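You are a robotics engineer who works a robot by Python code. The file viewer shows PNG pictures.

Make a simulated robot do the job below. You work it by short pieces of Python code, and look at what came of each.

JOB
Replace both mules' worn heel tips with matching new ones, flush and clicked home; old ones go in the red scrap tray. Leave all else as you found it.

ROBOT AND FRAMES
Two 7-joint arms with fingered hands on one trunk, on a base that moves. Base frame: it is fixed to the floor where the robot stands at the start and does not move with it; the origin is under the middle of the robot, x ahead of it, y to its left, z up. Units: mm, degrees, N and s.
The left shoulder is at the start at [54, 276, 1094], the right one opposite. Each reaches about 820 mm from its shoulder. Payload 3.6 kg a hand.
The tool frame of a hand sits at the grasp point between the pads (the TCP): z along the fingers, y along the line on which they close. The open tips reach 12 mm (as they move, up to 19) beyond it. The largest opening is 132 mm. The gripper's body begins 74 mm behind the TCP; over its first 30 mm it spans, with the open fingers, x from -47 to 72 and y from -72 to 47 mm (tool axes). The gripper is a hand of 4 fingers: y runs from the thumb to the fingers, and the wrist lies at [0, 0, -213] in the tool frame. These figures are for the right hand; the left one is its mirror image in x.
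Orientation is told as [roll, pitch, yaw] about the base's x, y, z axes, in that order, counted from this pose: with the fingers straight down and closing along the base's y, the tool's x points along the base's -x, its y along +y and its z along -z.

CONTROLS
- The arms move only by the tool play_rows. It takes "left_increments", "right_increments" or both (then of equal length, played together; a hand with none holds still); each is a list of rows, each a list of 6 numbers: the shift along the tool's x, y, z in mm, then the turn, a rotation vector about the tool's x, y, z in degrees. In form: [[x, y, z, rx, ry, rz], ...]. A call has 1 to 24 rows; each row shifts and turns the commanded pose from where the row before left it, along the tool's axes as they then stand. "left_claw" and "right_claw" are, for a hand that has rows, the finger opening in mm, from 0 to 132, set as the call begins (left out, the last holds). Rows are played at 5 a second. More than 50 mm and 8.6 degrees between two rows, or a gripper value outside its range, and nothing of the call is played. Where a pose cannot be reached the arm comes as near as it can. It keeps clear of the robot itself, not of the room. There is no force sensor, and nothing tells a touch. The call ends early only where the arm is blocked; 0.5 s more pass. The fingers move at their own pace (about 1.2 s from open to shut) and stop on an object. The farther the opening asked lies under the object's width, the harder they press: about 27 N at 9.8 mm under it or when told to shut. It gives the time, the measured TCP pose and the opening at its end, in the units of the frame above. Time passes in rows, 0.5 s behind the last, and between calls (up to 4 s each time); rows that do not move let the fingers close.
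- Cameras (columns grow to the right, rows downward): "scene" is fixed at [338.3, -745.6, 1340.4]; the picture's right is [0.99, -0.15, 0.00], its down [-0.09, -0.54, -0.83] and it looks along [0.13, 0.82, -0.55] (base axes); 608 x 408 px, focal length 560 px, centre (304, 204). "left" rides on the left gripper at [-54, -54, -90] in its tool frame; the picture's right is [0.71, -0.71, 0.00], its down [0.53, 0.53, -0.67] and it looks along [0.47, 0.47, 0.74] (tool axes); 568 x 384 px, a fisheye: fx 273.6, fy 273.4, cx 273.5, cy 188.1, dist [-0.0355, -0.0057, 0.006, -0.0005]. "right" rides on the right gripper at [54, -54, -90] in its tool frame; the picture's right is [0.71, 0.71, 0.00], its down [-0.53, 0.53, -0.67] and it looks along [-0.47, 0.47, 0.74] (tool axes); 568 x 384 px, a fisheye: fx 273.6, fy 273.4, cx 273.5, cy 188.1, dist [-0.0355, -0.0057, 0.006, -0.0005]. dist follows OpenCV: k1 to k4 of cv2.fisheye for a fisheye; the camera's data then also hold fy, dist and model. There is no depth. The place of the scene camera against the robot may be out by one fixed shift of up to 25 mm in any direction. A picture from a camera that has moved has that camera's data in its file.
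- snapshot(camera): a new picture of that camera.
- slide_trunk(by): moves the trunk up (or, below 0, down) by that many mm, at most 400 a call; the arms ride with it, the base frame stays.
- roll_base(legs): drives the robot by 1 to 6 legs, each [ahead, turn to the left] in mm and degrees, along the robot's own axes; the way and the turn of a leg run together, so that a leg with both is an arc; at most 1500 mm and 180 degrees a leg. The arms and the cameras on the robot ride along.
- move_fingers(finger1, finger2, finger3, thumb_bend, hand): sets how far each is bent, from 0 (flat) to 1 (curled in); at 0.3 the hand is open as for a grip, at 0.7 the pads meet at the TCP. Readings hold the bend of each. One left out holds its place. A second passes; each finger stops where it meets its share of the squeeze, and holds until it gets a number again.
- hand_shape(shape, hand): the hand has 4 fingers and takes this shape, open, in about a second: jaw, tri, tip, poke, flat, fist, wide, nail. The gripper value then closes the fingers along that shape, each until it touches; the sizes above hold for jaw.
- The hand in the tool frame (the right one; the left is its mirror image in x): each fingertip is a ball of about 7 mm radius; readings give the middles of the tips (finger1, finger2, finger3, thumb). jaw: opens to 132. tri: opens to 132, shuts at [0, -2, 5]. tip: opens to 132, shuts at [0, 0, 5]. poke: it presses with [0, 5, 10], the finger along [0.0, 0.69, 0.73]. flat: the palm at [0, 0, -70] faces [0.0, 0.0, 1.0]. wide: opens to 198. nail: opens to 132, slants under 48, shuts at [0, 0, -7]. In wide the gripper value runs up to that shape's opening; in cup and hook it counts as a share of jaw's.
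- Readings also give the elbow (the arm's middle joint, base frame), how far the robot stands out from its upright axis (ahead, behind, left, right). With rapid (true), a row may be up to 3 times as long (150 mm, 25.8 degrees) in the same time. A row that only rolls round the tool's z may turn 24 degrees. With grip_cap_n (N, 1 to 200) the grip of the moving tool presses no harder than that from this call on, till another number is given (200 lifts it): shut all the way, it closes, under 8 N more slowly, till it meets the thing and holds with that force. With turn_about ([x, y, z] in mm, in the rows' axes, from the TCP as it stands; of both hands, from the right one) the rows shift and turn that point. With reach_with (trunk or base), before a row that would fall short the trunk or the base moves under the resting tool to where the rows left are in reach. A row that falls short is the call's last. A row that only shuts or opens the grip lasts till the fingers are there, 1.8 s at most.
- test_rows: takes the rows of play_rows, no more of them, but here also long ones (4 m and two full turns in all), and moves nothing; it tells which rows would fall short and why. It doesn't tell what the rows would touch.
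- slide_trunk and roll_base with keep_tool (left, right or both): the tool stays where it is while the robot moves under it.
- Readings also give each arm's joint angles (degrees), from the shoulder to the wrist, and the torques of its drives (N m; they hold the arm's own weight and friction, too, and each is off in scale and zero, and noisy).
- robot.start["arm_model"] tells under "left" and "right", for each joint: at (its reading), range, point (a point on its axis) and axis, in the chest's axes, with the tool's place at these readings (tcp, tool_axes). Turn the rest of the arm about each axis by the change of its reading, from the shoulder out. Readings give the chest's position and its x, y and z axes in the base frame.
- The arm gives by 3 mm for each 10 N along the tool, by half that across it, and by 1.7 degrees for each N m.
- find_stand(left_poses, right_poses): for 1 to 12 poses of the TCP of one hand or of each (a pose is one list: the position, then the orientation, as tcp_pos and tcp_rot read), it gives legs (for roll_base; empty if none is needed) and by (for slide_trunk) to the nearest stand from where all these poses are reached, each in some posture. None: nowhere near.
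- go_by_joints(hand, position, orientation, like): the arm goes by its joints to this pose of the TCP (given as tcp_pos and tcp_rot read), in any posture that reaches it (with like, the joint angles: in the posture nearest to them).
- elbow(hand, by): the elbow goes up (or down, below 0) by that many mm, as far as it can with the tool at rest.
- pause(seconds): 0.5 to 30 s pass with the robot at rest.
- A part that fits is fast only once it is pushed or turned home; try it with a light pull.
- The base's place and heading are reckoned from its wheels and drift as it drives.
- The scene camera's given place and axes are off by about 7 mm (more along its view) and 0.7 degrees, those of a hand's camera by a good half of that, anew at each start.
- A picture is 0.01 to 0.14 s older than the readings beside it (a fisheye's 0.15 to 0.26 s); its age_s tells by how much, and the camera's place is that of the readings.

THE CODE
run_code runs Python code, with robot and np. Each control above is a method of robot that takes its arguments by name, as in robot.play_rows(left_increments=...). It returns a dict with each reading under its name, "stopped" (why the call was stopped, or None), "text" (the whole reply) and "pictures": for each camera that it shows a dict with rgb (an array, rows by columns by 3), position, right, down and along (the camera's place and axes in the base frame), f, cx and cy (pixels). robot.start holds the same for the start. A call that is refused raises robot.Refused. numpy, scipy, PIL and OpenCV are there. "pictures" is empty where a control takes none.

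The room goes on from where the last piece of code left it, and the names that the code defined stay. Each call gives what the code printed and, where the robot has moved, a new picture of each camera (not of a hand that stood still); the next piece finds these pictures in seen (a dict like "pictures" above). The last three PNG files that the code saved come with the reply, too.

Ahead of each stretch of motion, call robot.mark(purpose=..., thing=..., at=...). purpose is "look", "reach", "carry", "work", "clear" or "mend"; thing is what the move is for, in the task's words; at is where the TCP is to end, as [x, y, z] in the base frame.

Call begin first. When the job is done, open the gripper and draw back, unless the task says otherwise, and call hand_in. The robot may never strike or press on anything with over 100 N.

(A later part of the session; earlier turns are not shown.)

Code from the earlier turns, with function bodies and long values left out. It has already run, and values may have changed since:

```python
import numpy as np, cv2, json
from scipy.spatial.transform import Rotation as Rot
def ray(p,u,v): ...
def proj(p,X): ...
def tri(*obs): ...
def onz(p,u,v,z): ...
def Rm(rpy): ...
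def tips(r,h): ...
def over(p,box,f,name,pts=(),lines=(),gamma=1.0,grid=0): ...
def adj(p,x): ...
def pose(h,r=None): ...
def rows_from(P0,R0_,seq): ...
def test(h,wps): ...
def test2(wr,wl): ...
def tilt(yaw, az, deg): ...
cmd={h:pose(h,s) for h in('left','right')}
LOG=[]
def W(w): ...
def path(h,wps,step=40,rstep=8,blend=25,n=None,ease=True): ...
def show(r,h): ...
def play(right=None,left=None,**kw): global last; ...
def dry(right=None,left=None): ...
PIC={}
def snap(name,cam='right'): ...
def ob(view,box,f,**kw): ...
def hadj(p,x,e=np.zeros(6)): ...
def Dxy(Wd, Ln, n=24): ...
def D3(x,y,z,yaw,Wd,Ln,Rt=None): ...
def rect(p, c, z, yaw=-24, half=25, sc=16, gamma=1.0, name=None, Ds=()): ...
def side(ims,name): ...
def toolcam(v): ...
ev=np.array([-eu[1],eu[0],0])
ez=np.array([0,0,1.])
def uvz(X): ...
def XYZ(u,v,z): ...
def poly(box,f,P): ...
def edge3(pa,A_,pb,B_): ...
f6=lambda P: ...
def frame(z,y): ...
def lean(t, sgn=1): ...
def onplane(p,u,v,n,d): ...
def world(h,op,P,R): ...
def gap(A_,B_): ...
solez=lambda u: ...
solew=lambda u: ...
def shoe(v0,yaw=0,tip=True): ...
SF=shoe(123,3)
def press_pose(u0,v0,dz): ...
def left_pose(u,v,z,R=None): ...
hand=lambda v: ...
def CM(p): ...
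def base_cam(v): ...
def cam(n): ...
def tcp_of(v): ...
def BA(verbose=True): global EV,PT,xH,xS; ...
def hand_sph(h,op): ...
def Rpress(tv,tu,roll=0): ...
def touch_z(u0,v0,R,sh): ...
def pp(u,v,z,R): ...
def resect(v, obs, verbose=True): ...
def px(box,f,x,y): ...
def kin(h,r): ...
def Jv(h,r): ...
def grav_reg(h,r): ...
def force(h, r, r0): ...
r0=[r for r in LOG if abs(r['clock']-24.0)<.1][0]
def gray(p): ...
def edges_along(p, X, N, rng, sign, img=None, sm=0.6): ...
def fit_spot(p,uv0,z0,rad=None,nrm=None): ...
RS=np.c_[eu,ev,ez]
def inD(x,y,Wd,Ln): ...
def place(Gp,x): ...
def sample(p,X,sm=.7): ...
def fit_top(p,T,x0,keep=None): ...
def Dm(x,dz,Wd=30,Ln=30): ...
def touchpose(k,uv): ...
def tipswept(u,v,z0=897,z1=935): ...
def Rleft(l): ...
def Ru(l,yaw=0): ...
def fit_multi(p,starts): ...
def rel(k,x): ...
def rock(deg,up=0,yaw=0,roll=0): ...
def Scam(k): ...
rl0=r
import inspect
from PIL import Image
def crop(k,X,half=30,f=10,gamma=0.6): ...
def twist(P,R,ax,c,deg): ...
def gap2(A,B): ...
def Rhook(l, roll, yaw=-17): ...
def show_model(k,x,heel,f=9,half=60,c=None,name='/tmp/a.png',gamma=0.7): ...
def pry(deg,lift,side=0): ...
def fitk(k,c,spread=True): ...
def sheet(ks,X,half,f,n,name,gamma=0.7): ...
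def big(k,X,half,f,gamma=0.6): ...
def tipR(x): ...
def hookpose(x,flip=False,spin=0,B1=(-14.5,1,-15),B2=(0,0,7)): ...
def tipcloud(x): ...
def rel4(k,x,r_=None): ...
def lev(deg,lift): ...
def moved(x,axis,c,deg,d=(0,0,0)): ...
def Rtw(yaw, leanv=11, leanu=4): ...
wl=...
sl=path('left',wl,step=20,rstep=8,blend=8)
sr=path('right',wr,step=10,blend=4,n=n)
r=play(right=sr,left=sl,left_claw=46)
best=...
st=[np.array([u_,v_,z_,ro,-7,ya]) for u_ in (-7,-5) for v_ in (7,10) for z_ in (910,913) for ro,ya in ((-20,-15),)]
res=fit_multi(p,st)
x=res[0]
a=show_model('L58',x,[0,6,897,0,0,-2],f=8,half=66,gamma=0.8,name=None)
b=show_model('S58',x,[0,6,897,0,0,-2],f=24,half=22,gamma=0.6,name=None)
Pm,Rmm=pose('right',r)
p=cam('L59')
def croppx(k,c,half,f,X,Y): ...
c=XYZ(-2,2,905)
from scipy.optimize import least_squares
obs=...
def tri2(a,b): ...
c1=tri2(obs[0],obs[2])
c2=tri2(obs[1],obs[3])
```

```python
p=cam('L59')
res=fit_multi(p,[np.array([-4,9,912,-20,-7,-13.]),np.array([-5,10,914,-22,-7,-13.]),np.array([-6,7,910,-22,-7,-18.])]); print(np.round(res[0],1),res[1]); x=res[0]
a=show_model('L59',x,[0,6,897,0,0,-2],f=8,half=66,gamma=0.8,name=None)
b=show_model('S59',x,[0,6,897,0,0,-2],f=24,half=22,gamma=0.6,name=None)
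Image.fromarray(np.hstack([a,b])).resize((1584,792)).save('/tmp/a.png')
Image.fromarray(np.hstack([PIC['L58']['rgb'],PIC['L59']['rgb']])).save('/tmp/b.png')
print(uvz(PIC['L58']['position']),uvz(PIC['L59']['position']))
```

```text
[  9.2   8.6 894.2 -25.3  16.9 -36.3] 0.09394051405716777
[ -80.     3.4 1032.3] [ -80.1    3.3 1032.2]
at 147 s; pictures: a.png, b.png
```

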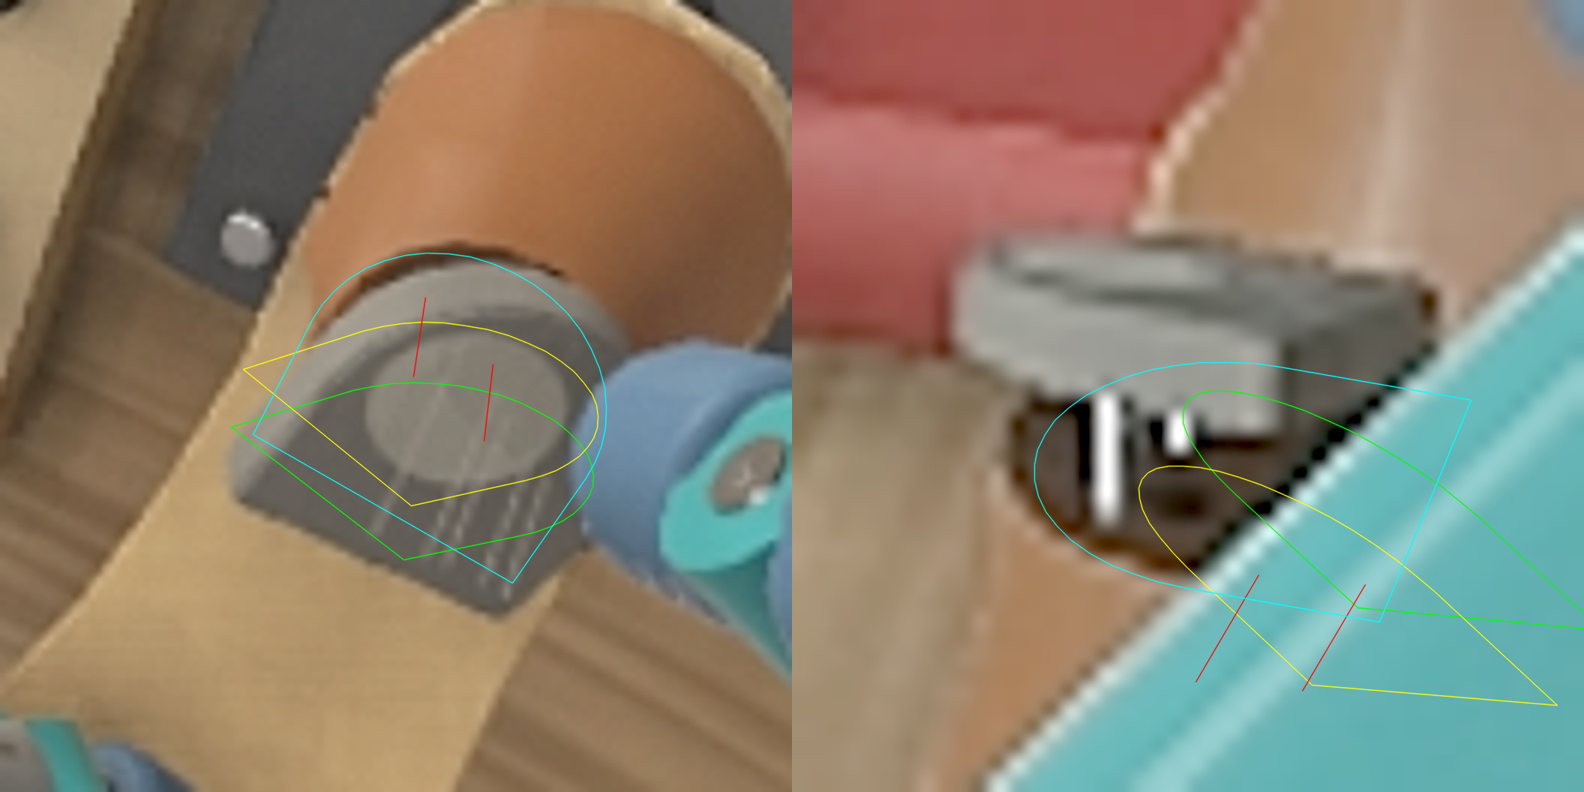

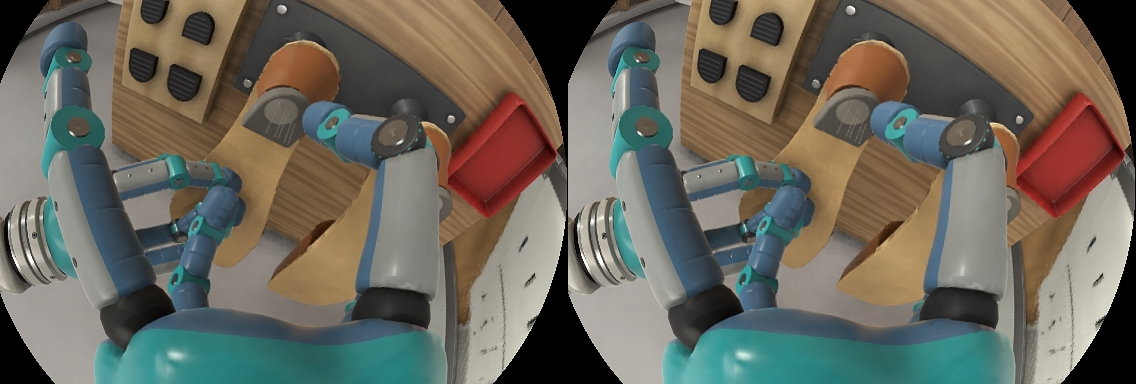

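```python
ks=[];ss=[]
for i in range(8):
    snap(f'Lj{i}','left'); snap(f'Sj{i}','scene'); ks.append(f'Lj{i}'); ss.append(f'Sj{i}')
sheet(ks,XYZ(-4,8,908),40,5,4,'/tmp/a.png',0.8)
sheet(ss,XYZ(-2,6,903),20,10,4,'/tmp/b.png',0.6)
```

```text
at 153 s; pictures: a.png, b.png
```

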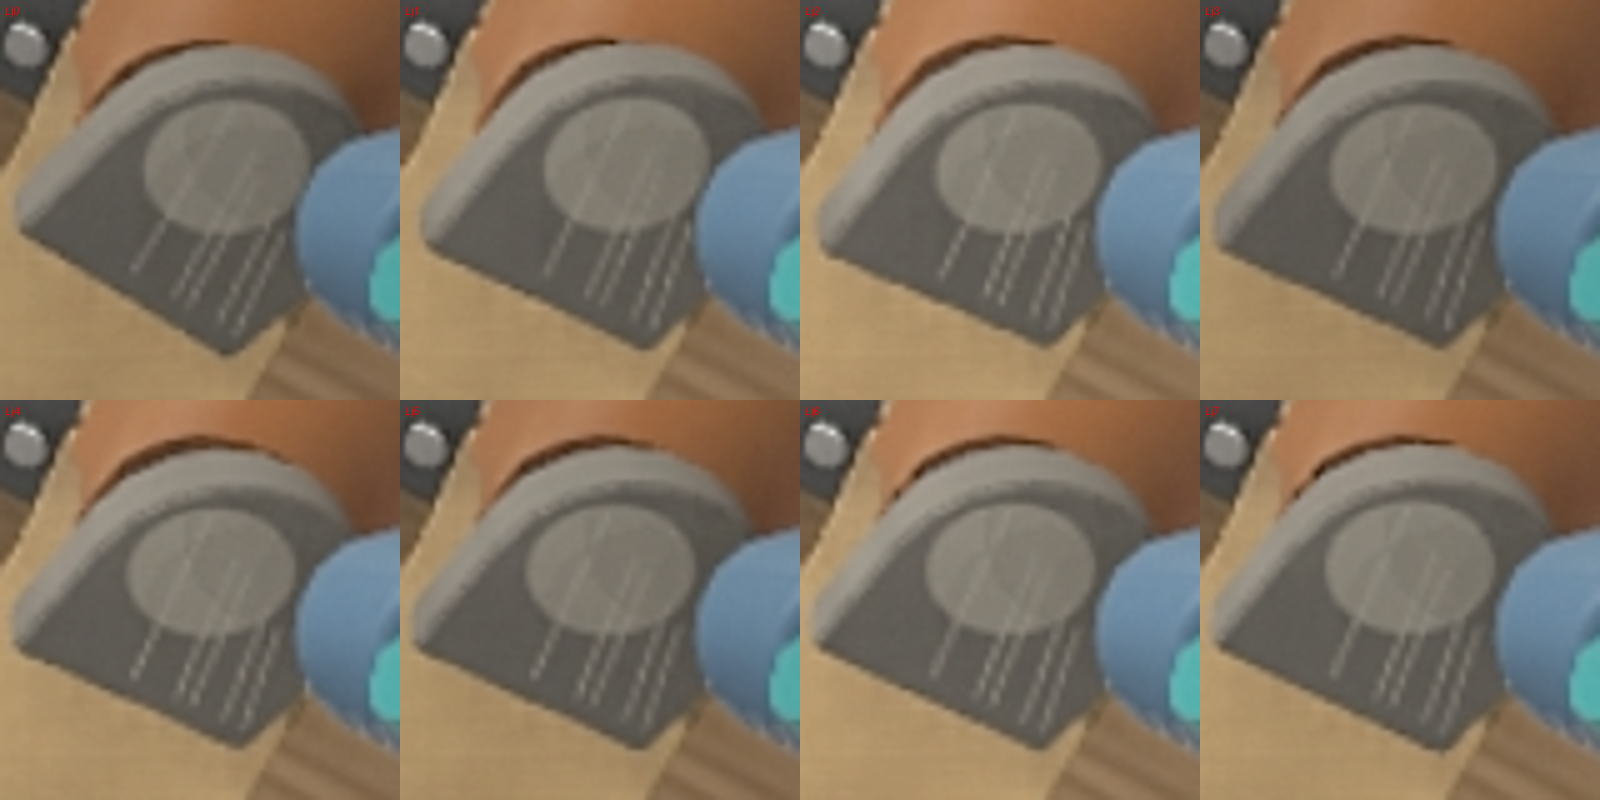

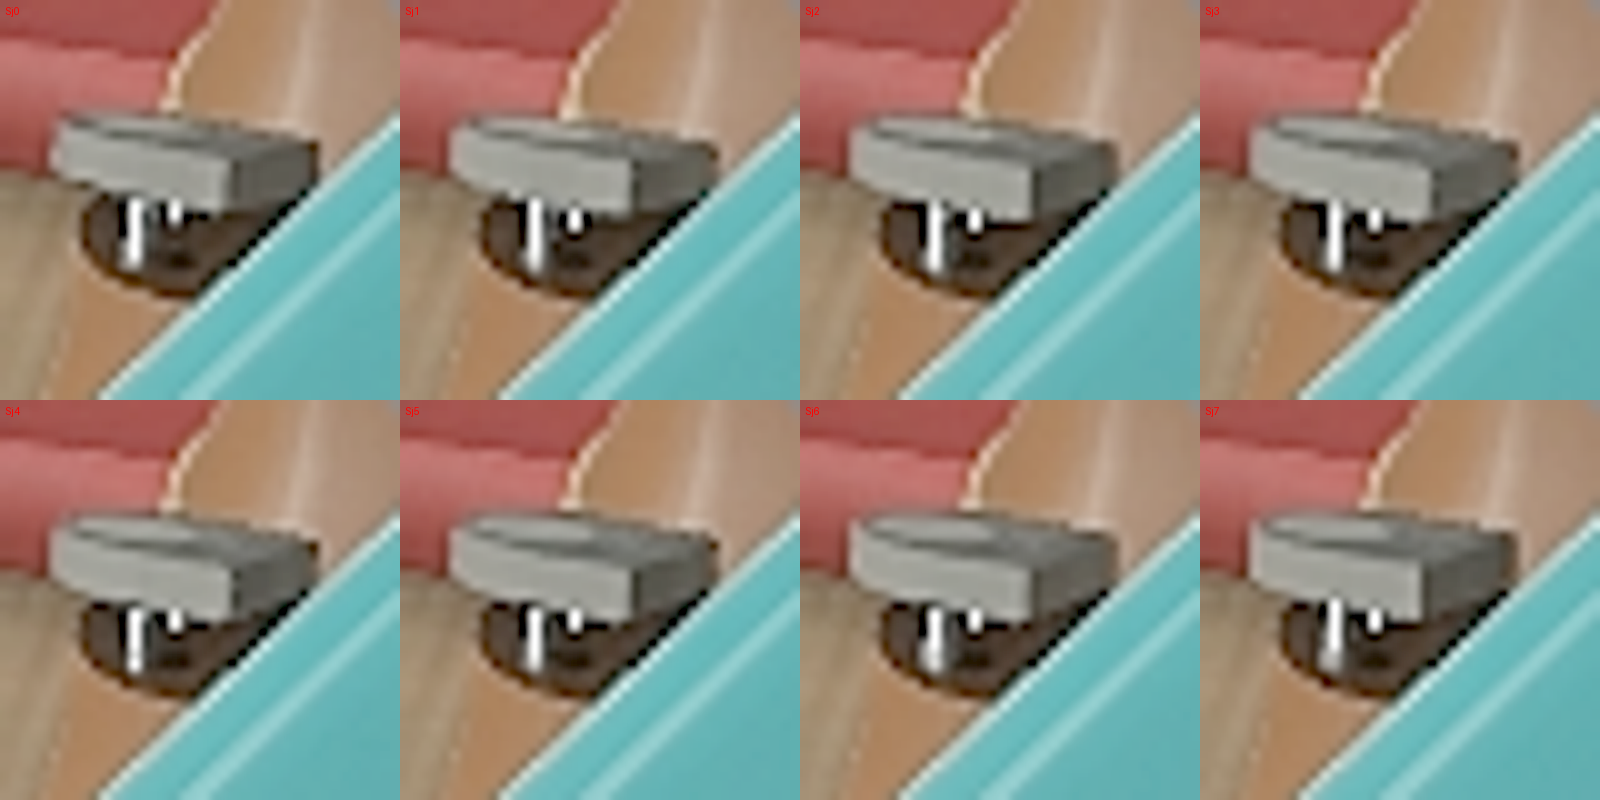

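```python
cL=XYZ(-4,8,908); cS=XYZ(-2,6,903)
def res_fun(x,obs):
    e=[]
    for k,uv,q,wt in obs:
        p=Scam(k) if k[0]=='S' else cam(k)
        e+=list((np.ravel(proj(p,place(np.array([q],float),x)))-uv)*wt)
    return np.r_[e,(x[3]+21)/6,(x[4]+5)/4]
# wear spot in the tip's frame from a good earlier fit
spot_q=None
p=cam('L45'); x45=np.array([-1.49,7.14,910.84,-22.3,-6.8,-18.1])
uv=croppx('L45',XYZ(-2,2,905),75,7,557,637); d=np.ravel(ray(p,*uv))[-3:]
n45=tipR(x45)[:,2]; o=np.array(p['position']); t=((XYZ(*x45[:3])-o)@n45)/(d@n45); spot_q=tipR(x45).T@(o+t*d-XYZ(*x45[:3])); print(spot_q)
obs=[('Lj2',croppx('Lj2',cL,40,5,25,248),(15,-15,0),1),('Lj2',croppx('Lj2',cL,40,5,250,350),(15,15,0),1),('Lj2',croppx('Lj2',cL,40,5,219,167),spot_q,2),
     ('Sj2',croppx('Sj2',cS,20,10,232,172)+[0,1.4],(15,-15,0),2),('Sj2',croppx('Sj2',cS,20,10,315,148)+[0,1.4],(15,15,0),2)]
s=least_squares(res_fun,[-5,9,911,-21,-5,-15.],args=(obs,)); x=s.x; print(np.round(x,1),np.round(s.fun,1))
a=show_model('Lj2',x,[-1,7,897,0,0,-2],f=8,half=66,gamma=0.8,name=None)
b=show_model('Sj2',x,[-1,7,897,0,0,-2],f=24,half=22,gamma=0.6,name=None)
Image.fromarray(np.hstack([a,b])).resize((1584,792)).save('/tmp/a.png')
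```

```text
[-3.52698368 -4.58351039  0.        ]
[ -6.   10.9 909.2 -24.5  -0.5 -13.7] [ 1.  -1.3 -0.2 -1.4 -0.4 -0.2  1.2 -1.1  1.9 -1.3 -0.6  1.1]
at 153 s; pictures: a.png
```

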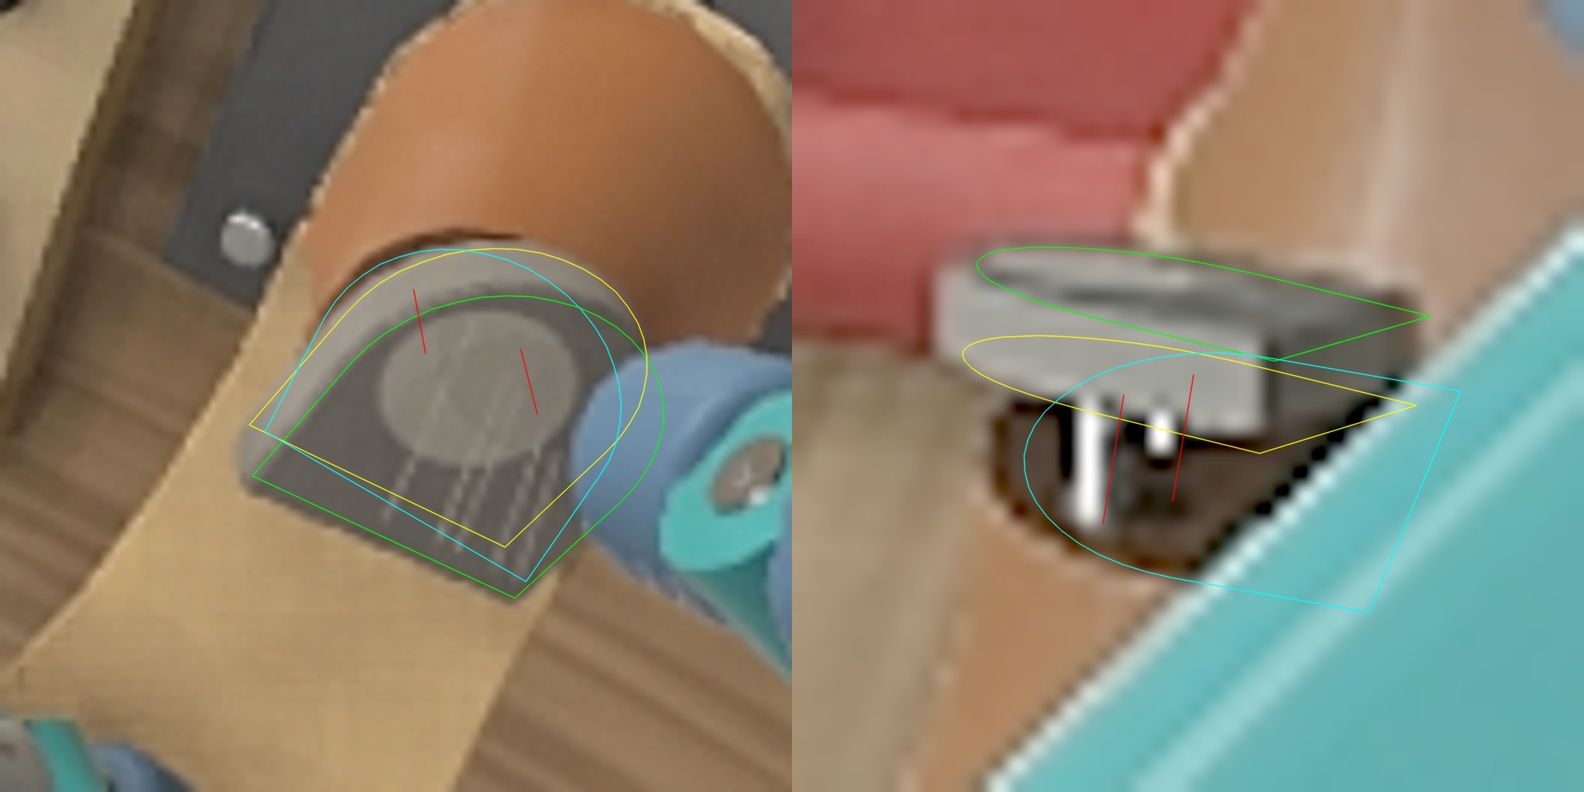

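```python
Pc,Rc=cmd['right']
wr=[[*XYZ(67,1,904),Rc],[*XYZ(64,1,894),Rc],[*XYZ(70,-2.5,872),Rc]]
R1=Rtw(-14,16,5)
wl=[pp(-3,14,925,R1)]
sr=path('right',wr,step=7,blend=3); sl=path('left',wl,n=len(sr))
for a_,b_ in zip(sl,sr):
    Pr=b_[0].copy(); q=uvz(Pr)
    if q[2]<890: Pr=XYZ(63,2,890)
    H=world('left',[178,46,178,46],a_[0],a_[1]); HR=world('right',6,Pr,b_[1])
    print(uvz(a_[0]),q,gap2(H,HR)[0],gap2(H,tipcloud(x))[0],gap2(H,SF)[0])
print(dry(right=sr,left=sl))
robot.mark(purpose='mend',thing='near mule (hold it down) and its worn heel tip',at=[float(v) for v in W(wl[-1])[0]])
r=play(right=sr,left=sl)
print('R',force('right',r,r0),uvz(r['right_tcp_pos']),'L',force('left',r,rl0))
snap('L60','left'); snap('S60','scene'); snap('v60','right')
res=fitk('L60',(-2,11,911)); print(np.round(res[0],1),res[1])
a=show_model('L60',res[0],[3,7,897,0,0,-2],f=8,half=66,gamma=0.8,name=None)
b=show_model('S60',res[0],[3,7,897,0,0,-2],f=24,half=22,gamma=0.6,name=None)
Image.fromarray(np.hstack([a,b])).resize((1584,792)).save('/tmp/a.png')
```

```text
[  1.   15.2 945.6] [ 74.5  -1.9 905.7] 22.4 20.0 30.0
[  0.3  15.2 943.2] [ 68.7   0.3 904.2] 18.5 18.1 26.0
[ -0.4  15.3 940.7] [ 65.7   1.  899.6] 17.1 16.3 22.0
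[ -1.   15.3 938.3] [ 64.5   0.8 893.4] 17.8 14.6 18.0
[ -1.7  15.3 935.9] [ 65.8  -0.1 887.3] 16.9 13.0 14.1
[ -2.4  15.3 933.4] [ 67.5  -1.  881.2] 16.2 11.6 10.1
[ -3.1  15.4 931. ] [ 69.2  -2.  875.1] 15.3 10.4 6.2
[ -3.4  15.4 929.8] [ 70.   -2.5 872. ] 14.9 9.9 4.3
True
t 157.4 stopped None
right pos [553.1, -155.9, 889.1] rot [4.3, -46.0, 70.5] open 6.1 cmd [ 556.2 -160.1  872. ]
  tips [[5.3, -0.2, 3.1], [-0.2, 10.8, 6.2], [-10.8, -0.2, 5.6], [-0.4, -8.9, 4.0]] bend [0.71, 0.67, 0.68, 0.68]
  q [58.3, 52.2, -43.3, 88.6, -78.7, 62.9, 53.9] tq [0.65, 9.54, -2.63, -4.94, -4.49, 1.0, 0.02] elbow [283.6, -472.6, 994.7]
left pos [495.2, -115.8, 930.2] rot [9.2, -13.8, -129.8] open 45.9 cmd [ 496.4 -113.9  929.8]
  tips [[-96.0, 0.0, -10.1], [0.3, 29.2, 4.4], [95.7, 0.1, -7.9], [-0.2, -29.6, 5.4]] bend [0.05, 0.56, 0.06, 0.55]
  q [106.3, 11.5, -82.7, 55.2, -66.0, 72.7, -156.1] tq [12.58, 5.71, 4.35, -1.55, 0.1, -0.23, 0.02] elbow [355.7, 190.9, 1144.9]
R [ 13.3   0.2 -23. ] [ 65.4   0.  889.1] L [0.2 0.6 0.9]
[ -2.   10.  909.9 -22.7  -3.1 -12.9] 0.022229600180732393
at 158 s; pictures: scene, right, left, a.png
```

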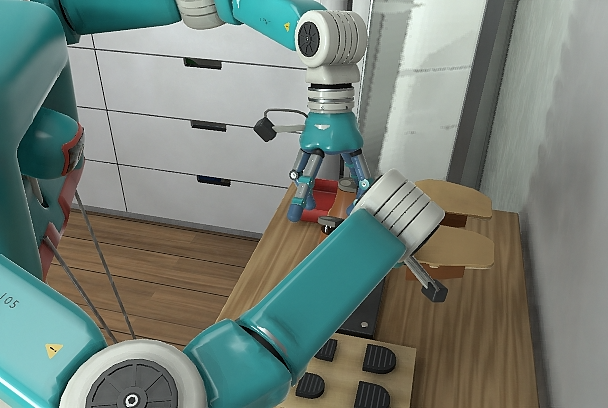

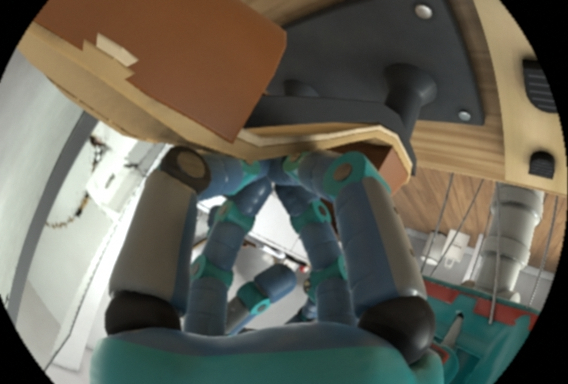

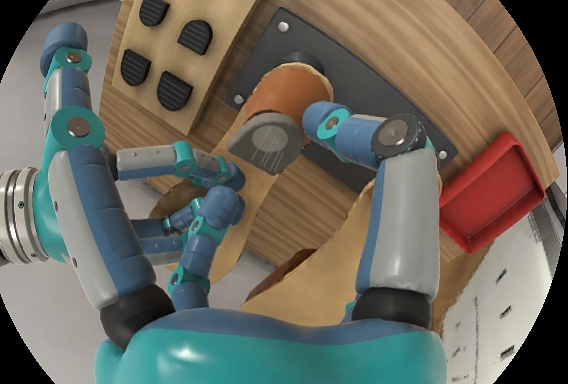

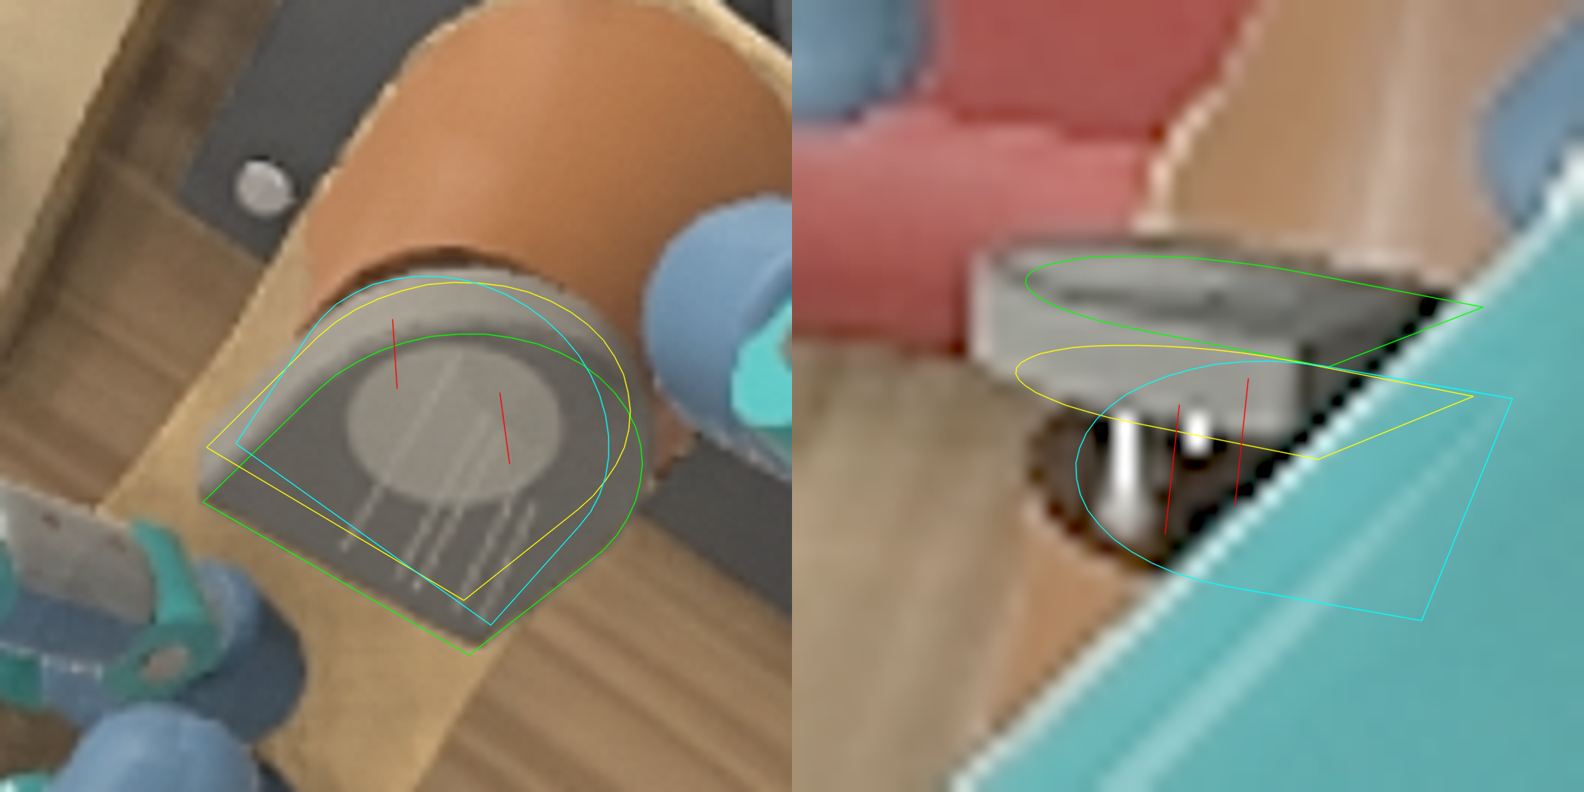

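```python
x=res[0].copy(); x[0]-=1.0
Rq=tipR(x); C=XYZ(x[0],x[1],x[2]+1.2)
Qy=Rot.from_rotvec(Rq[:,2]*np.radians(-4)).as_matrix(); Qp=Rot.from_rotvec(Rq[:,1]*np.radians(-2)).as_matrix()
yv=Qy@Qp@Rq[:,0]; zv=-(Qy@Qp@Rq[:,2]); RG=np.c_[np.cross(yv,zv),yv,zv]
PG=C+Rq@np.array([0,0.5,-10.7])-zv*4
Pt,_=tcp_of('L60'); bias=Pt-cmd['left'][0]; print('bias',RS.T@bias,uvz(PG))
def real_idle(P,R):
    T=np.array([[95.7,0,-8,7.5],[87,0,-18,9],[76,0,-30,10],[-96,0,-10,7.5],[-87,0,-19,9],[-76,0,-31,10]]); T[:,:3]=P+T[:,:3]@R.T; return T
seq=path('left',[[*(PG-bias),RG]],step=7,rstep=4)
HR=world('right',6,*pose('right',r))
for s in seq:
    print(uvz(s[0]),gap2(world('left',[120,46,120,46],s[0]+bias,s[1]),HR)[0],gap2(real_idle(s[0]+bias,s[1]),SF)[0],gap2(real_idle(s[0]+bias,s[1]),HR)[0],gap2(world('left',[120,46,120,46],s[0]+bias,s[1]),tipcloud(x))[0])
print(dry(left=seq))
```

```text
bias [-0.77232318 -1.94804584  0.58867276] [ -2.9   7.9 904.8]
[ -3.3  14.7 926.6] 15.8 3.0 51.1 10.6
[ -3.   13.3 920.2] 12.1 2.9 50.8 8.0
[ -2.6  11.9 913.8] 8.5 4.2 49.8 7.8
[ -2.3  10.6 907.4] 5.5 5.0 47.9 7.9
[ -2.2   9.9 904.2] 4.6 5.6 47.0 8.6
True
at 158 s; pictures: scene
```

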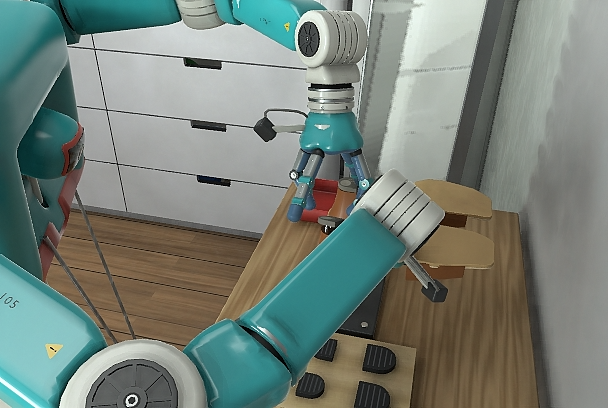

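```python
seq=path('left',[[*XYZ(-2.5,9.5,924),RG],[*(PG-bias),RG]],step=8,rstep=5,blend=3)
print([gap2(real_idle(s[0]+bias,s[1]),SF)[0] for s in seq])
robot.mark(purpose='mend',thing='worn heel tip of the near mule (grip to twist it out)',at=[float(v) for v in PG])
r=play(left=seq)
print('R',force('right',r,r0),uvz(r['right_tcp_pos']),'L',force('left',r,rl0))
snap('L61','left'); snap('S61','scene')
res=fitk('L61',(-2,10,910)); print(np.round(res[0],1),res[1]); print(rel4('L61',res[0]))
a=show_model('L61',res[0],[0.5,7,897,0,0,-2],f=8,half=66,gamma=0.8,name=None)
b=show_model('S61',res[0],[0.5,7,897,0,0,-2],f=16,half=33,gamma=0.6,name=None)
Image.fromarray(np.hstack([a,b])).resize((1584,792)).save('/tmp/a.png')
```

```text
[4.1, 7.1, 8.6, 7.4, 6.2, 5.6]
t 159.4 stopped None
left pos [493.3, -121.5, 904.4] rot [9.6, -21.3, -132.7] open 45.9 cmd [ 495.3 -119.4  904.2]
  tips [[-96.0, 0.0, -10.1], [0.3, 29.2, 4.4], [95.7, 0.1, -7.9], [-0.2, -29.6, 5.4]] bend [0.05, 0.56, 0.06, 0.55]
  q [100.6, 10.5, -80.1, 52.0, -63.9, 71.1, -163.3] tq [13.51, 5.12, 4.53, -0.55, 0.27, -0.25, 0.03] elbow [357.7, 196.6, 1115.1]
R [ 15.9   0.  -23. ] [ 64.1  -1.  891.2] L [-0.2  0.4  1.7]
[ -3.1   9.9 909.8 -23.3  -3.4 -16.9] 0.024143999239604245
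[[ -0.6 -95.3   1.4]
 [ 29.5   1.2  -9.9]
 [  0.3  96.4   3.2]
 [-29.2   1.  -13.3]]
at 159 s; pictures: scene, left, a.png
```

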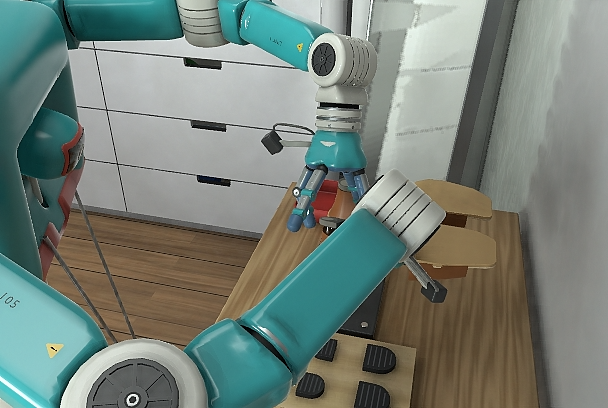

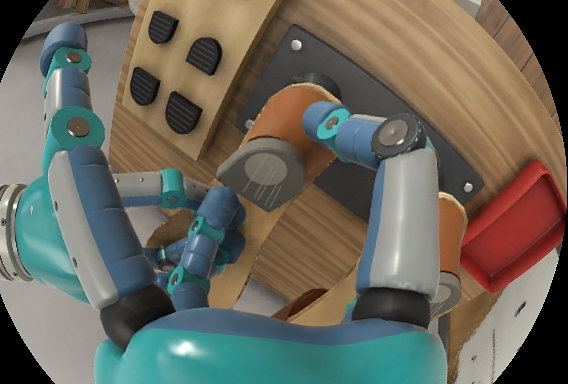

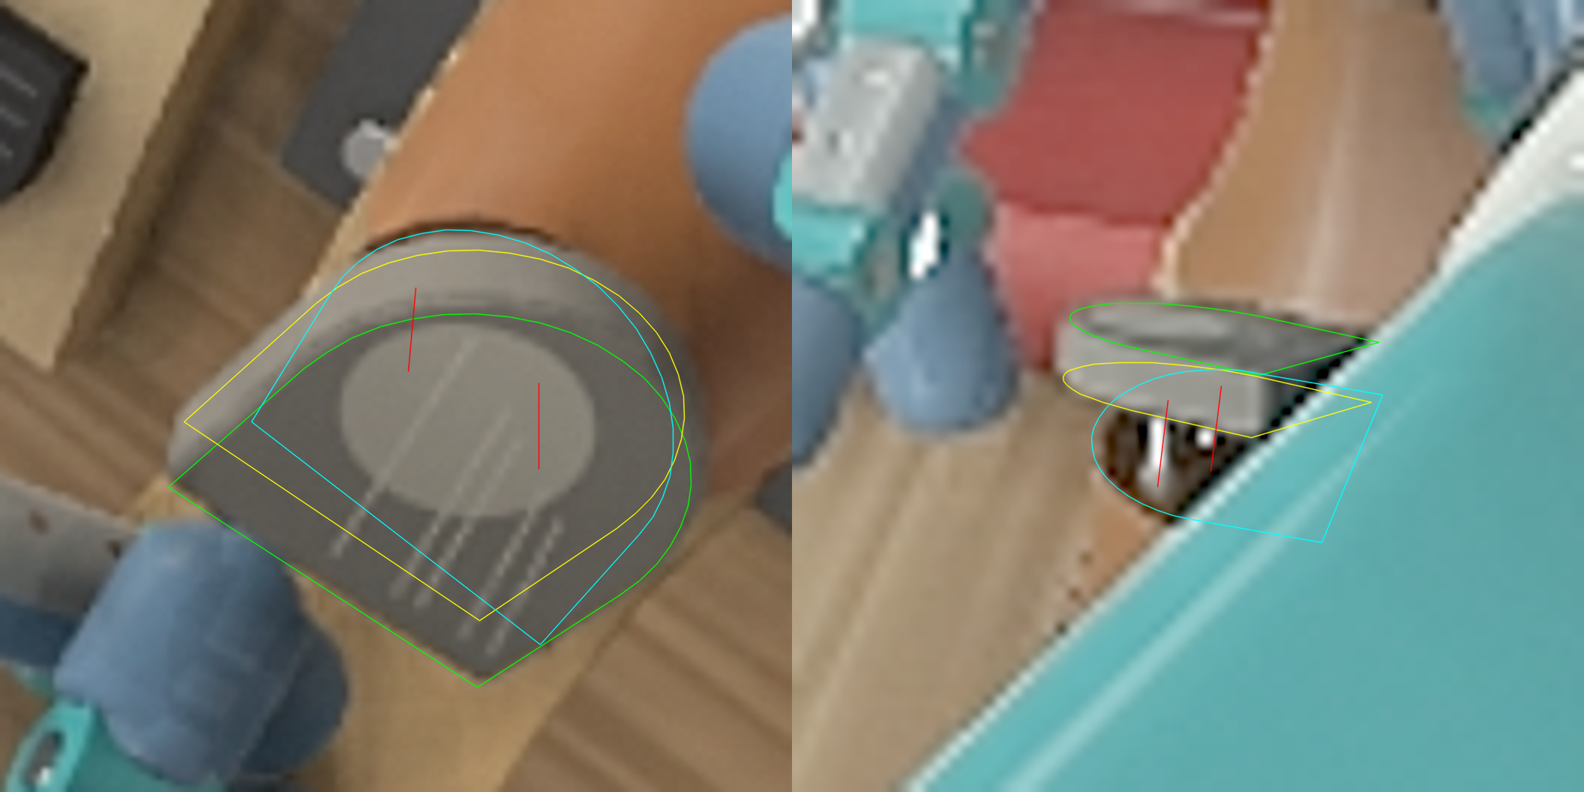

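```python
r=robot.play_rows(left_increments=[[0,0,0,0,0,0]],left_claw=0); LOG.append(r); last=r; show(r,['left'])
print('L',force('left',r,rl0),'R',force('right',r,r0))
snap('L62','left'); snap('S62','scene')
res=fitk('L62',(-2,10,910)); print(np.round(res[0],1),res[1]); print(rel4('L62',res[0]))
a=show_model('L62',res[0],[0.5,7,897,0,0,-2],f=8,half=66,gamma=0.8,name=None)
b=show_model('S62',res[0],[0.5,7,897,0,0,-2],f=16,half=33,gamma=0.6,name=None)
Image.fromarray(np.hstack([a,b])).resize((1584,792)).save('/tmp/a.png')
```

```text
t 160.9 stopped None
left pos [495.1, -122.4, 905.0] rot [9.9, -21.2, -132.6] open 27.6 cmd [ 495.3 -119.4  904.2]
  tips [[-93.5, -0.1, -8.5], [0.1, 21.6, 5.3], [94.9, -0.2, -8.0], [-0.2, -17.4, 5.4]] bend [0.08, 0.61, 0.09, 0.63]
  q [100.6, 10.6, -80.1, 52.1, -64.0, 70.9, -163.2] tq [13.11, 5.06, 4.49, -0.24, 0.63, 0.21, 0.11] elbow [357.7, 196.6, 1115.1]
L [-2.9  0.9  2.2] R [ 16.4  -0.6 -22.9]
[  1.6   6.7 911.5 -23.2  -3.7 -15.7] 0.022523856160357774
[[ -5.7 -90.4  -0.5]
 [ 18.6   2.9 -12. ]
 [ -1.5  97.9   2. ]
 [-20.3   3.5 -13.5]]
at 161 s; pictures: scene, left, a.png
```

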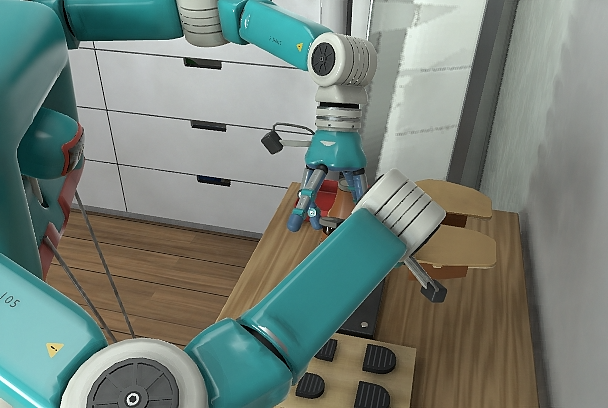

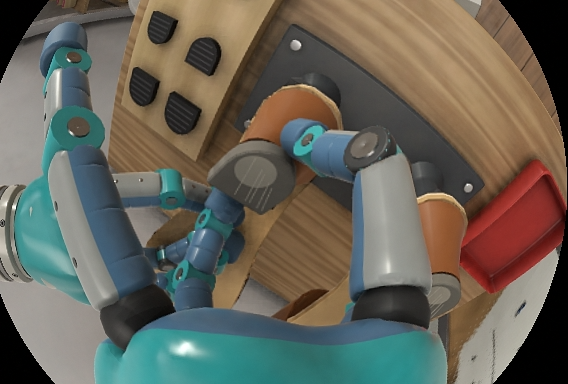

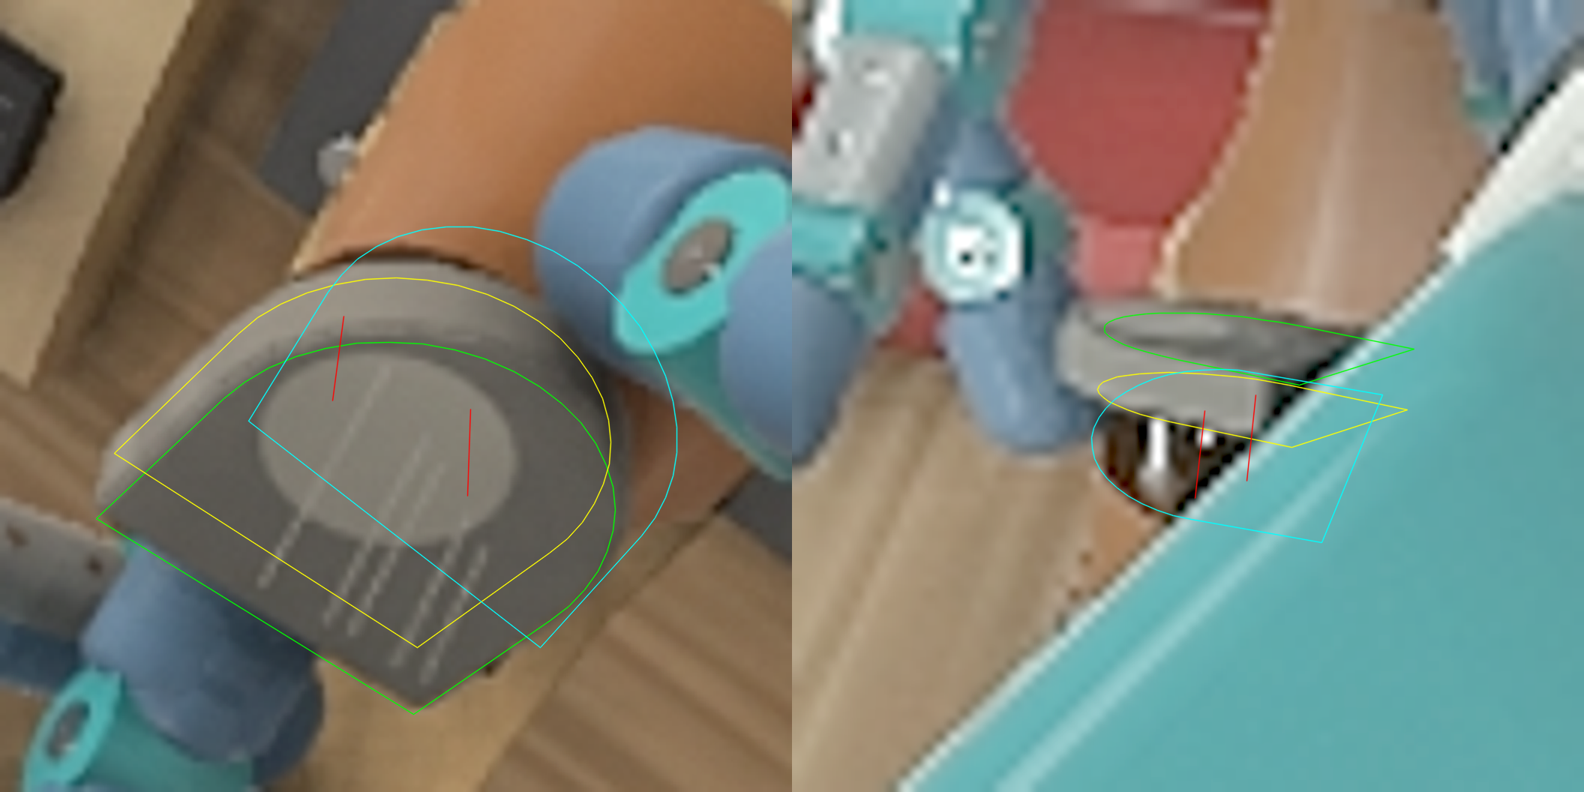

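```python
robot.mark(purpose='mend',thing='worn heel tip of the near mule (twist it out)',at=[float(v) for v in r['left_tcp_pos']])
r=robot.move_fingers(finger1=0.58,finger3=0.42,hand='left'); LOG.append(r); last=r
print(r['left_bend'],r['left_fingertips'],force('left',r,rl0))
Pc0,Rc0=cmd['left']; Pm=np.array(r['left_tcp_pos'])
axT=RS@np.array([-0.03,np.sin(np.radians(11)),np.cos(np.radians(11))]); axT/=np.linalg.norm(axT)
pivT=XYZ(-1,10.5,897)
def tw(deg,up,side):
    P2,R2=twist(Pc0,Rc0,axT,pivT+(Pc0-Pm),deg)
    return [*(P2+ez*up+ev*side),R2]
w=[tw(0,3,2.5),tw(4,6,5),tw(12,7,6),tw(20,7,6),tw(28,7,6),tw(36,7,6),tw(44,7,6)]
seq=[W(q) for q in w]
HR=world('right',6,*pose('right',r))
print([gap2(world('left',[40,26,86,26],s[0]-ez*4-ev*4,s[1]),HR)[0] for s in seq],dry(left=seq))
ft=np.array(r['left_fingertips'])
if ft[1,1]-ft[3,1]>30:
    r=play(left=seq)
    print('L',force('left',r,rl0),'R',force('right',r,r0),uvz(r['left_tcp_pos']),uvz(r['right_tcp_pos']))
snap('L63','left'); snap('S63','scene')
Image.fromarray(np.hstack([crop('L63',XYZ(0,8,908),66,6,0.7),crop('S63',XYZ(0,6,905),33,12)])).save('/tmp/a.png')
```

```text
[0.48, 0.61, 0.37, 0.63] [[-41.9, -0.5, 10.7], [0.5, 21.2, 4.9], [62.0, -0.2, 6.4], [0.1, -16.4, 4.1]] [-4.6  3.1  3.8]
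[7.3, 9.7, 14.1, 16.2, 13.1, 11.0, 9.3] True
t 164.1 stopped None
left pos [498.8, -122.6, 907.3] rot [2.2, -22.8, -87.4] open 16.6 cmd [ 501.4 -113.7  910.9]
  tips [[-27.4, -0.4, 4.9], [0.5, 21.2, 4.9], [53.2, 0.0, 5.6], [0.8, -14.7, 2.8]] bend [0.57, 0.62, 0.42, 0.63]
  q [106.0, 15.8, -89.2, 65.3, -66.0, 57.5, -111.3] tq [13.58, 12.18, 2.47, -3.73, -0.03, 2.59, 0.8] elbow [357.5, 213.7, 1150.3]
L [-11.   15.5   9.1] R [ 20.6  -7.1 -22.7] [  2.3   8.4 907.3] [ 60.8   2.6 888.7]
at 164 s; pictures: scene, right, left, a.png
```

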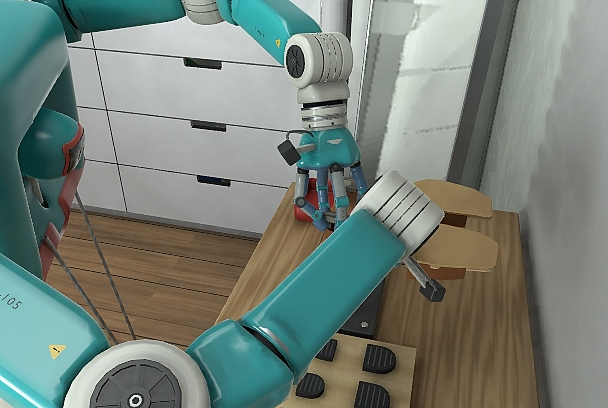

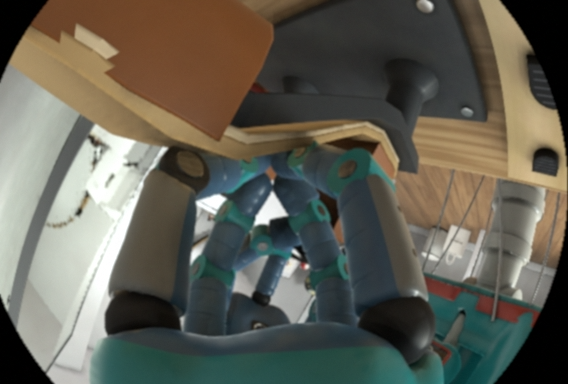

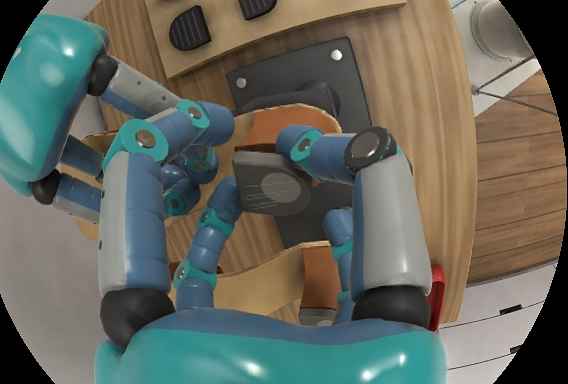

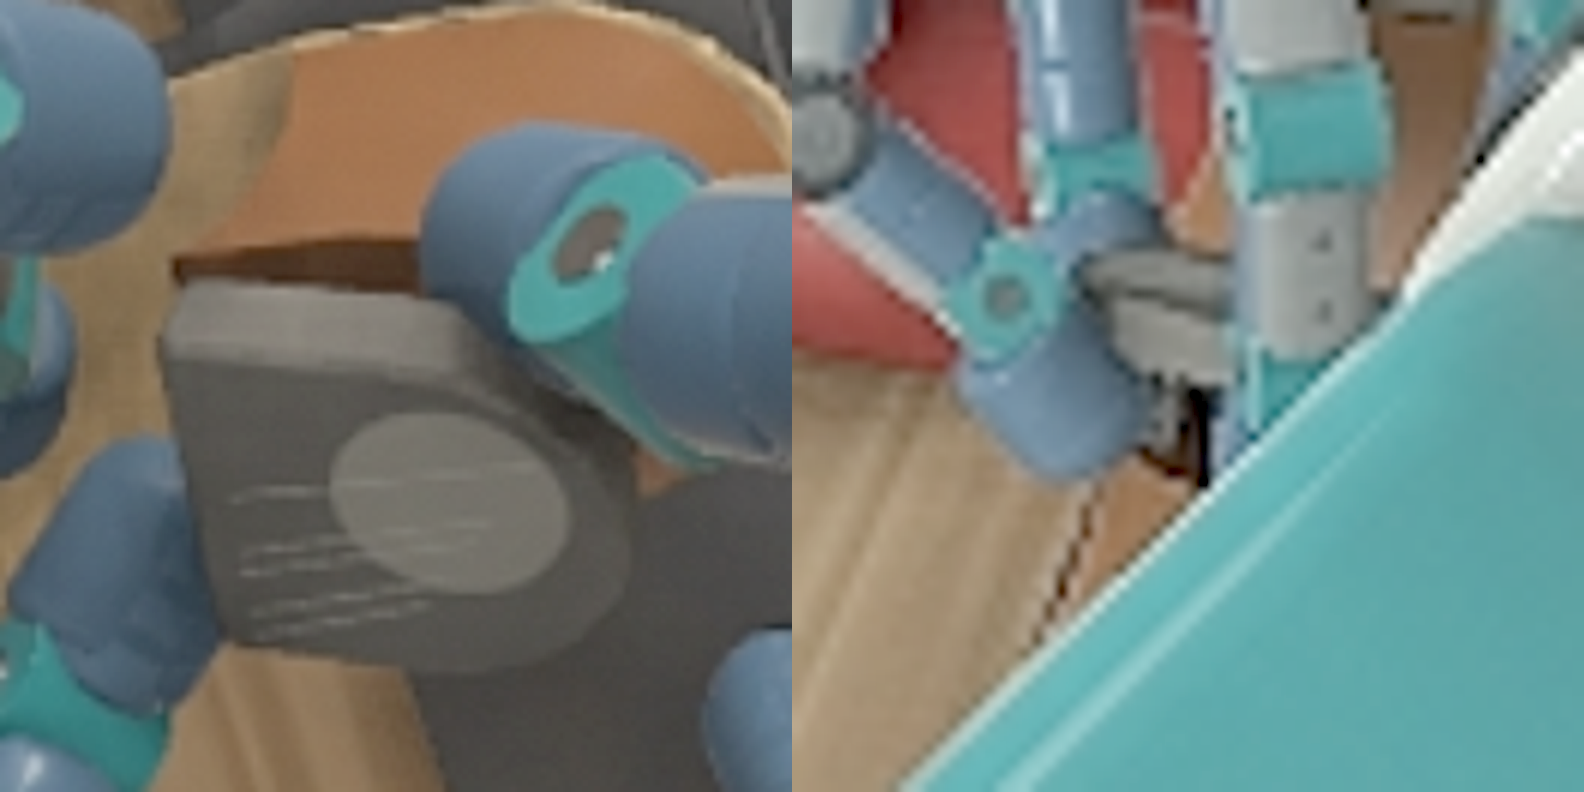

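```python
p=cam('L63')
st=[np.array([u_,v_,z_,ro,-3,ya]) for u_ in (0,3) for v_ in (12,16) for z_ in (911,915) for ro,ya in ((-23,-10),)]
res=fit_multi(p,st); print(np.round(res[0],1),res[1]); print(rel4('L63',res[0]))
a=show_model('L63',res[0],[4,12,897,0,0,-5],f=8,half=66,gamma=0.8,name=None,c=XYZ(0,10,908))
b=show_model('S63',res[0],[4,12,897,0,0,-5],f=16,half=33,gamma=0.6,name=None)
Image.fromarray(np.hstack([a,b])).resize((1584,792)).save('/tmp/a.png')
Image.fromarray(PIC['L63']['rgb']).resize((1420,960),Image.BICUBIC).save('/tmp/b.png')
ft=np.array(r['left_fingertips']); print([uvz(t) for t in tips(r,'left')])
print(gap2(world('left',[40,26,92,26],*pose('left',r)),world('right',6,*pose('right',r))))
```

```text
[  1.1  16.5 913.2 -20.3  -1.3 -17.2] 0.02594593931647585
[[ 22.3 -24.6 -11.4]
 [ 19.5  10.5  -9.2]
 [-30.3  36.  -19.3]
 [ -7.  -13.1 -15. ]]
[array([ 14.3, -16. , 913.4]), array([ 21.9,  16.9, 903.3]), array([-18.5,  50.4, 881.5]), array([-10.5,   1.3, 903.9])]
(1.1, 14, 21, [30.0, -26.0, 914.0])
at 164 s; pictures: a.png, b.png
```

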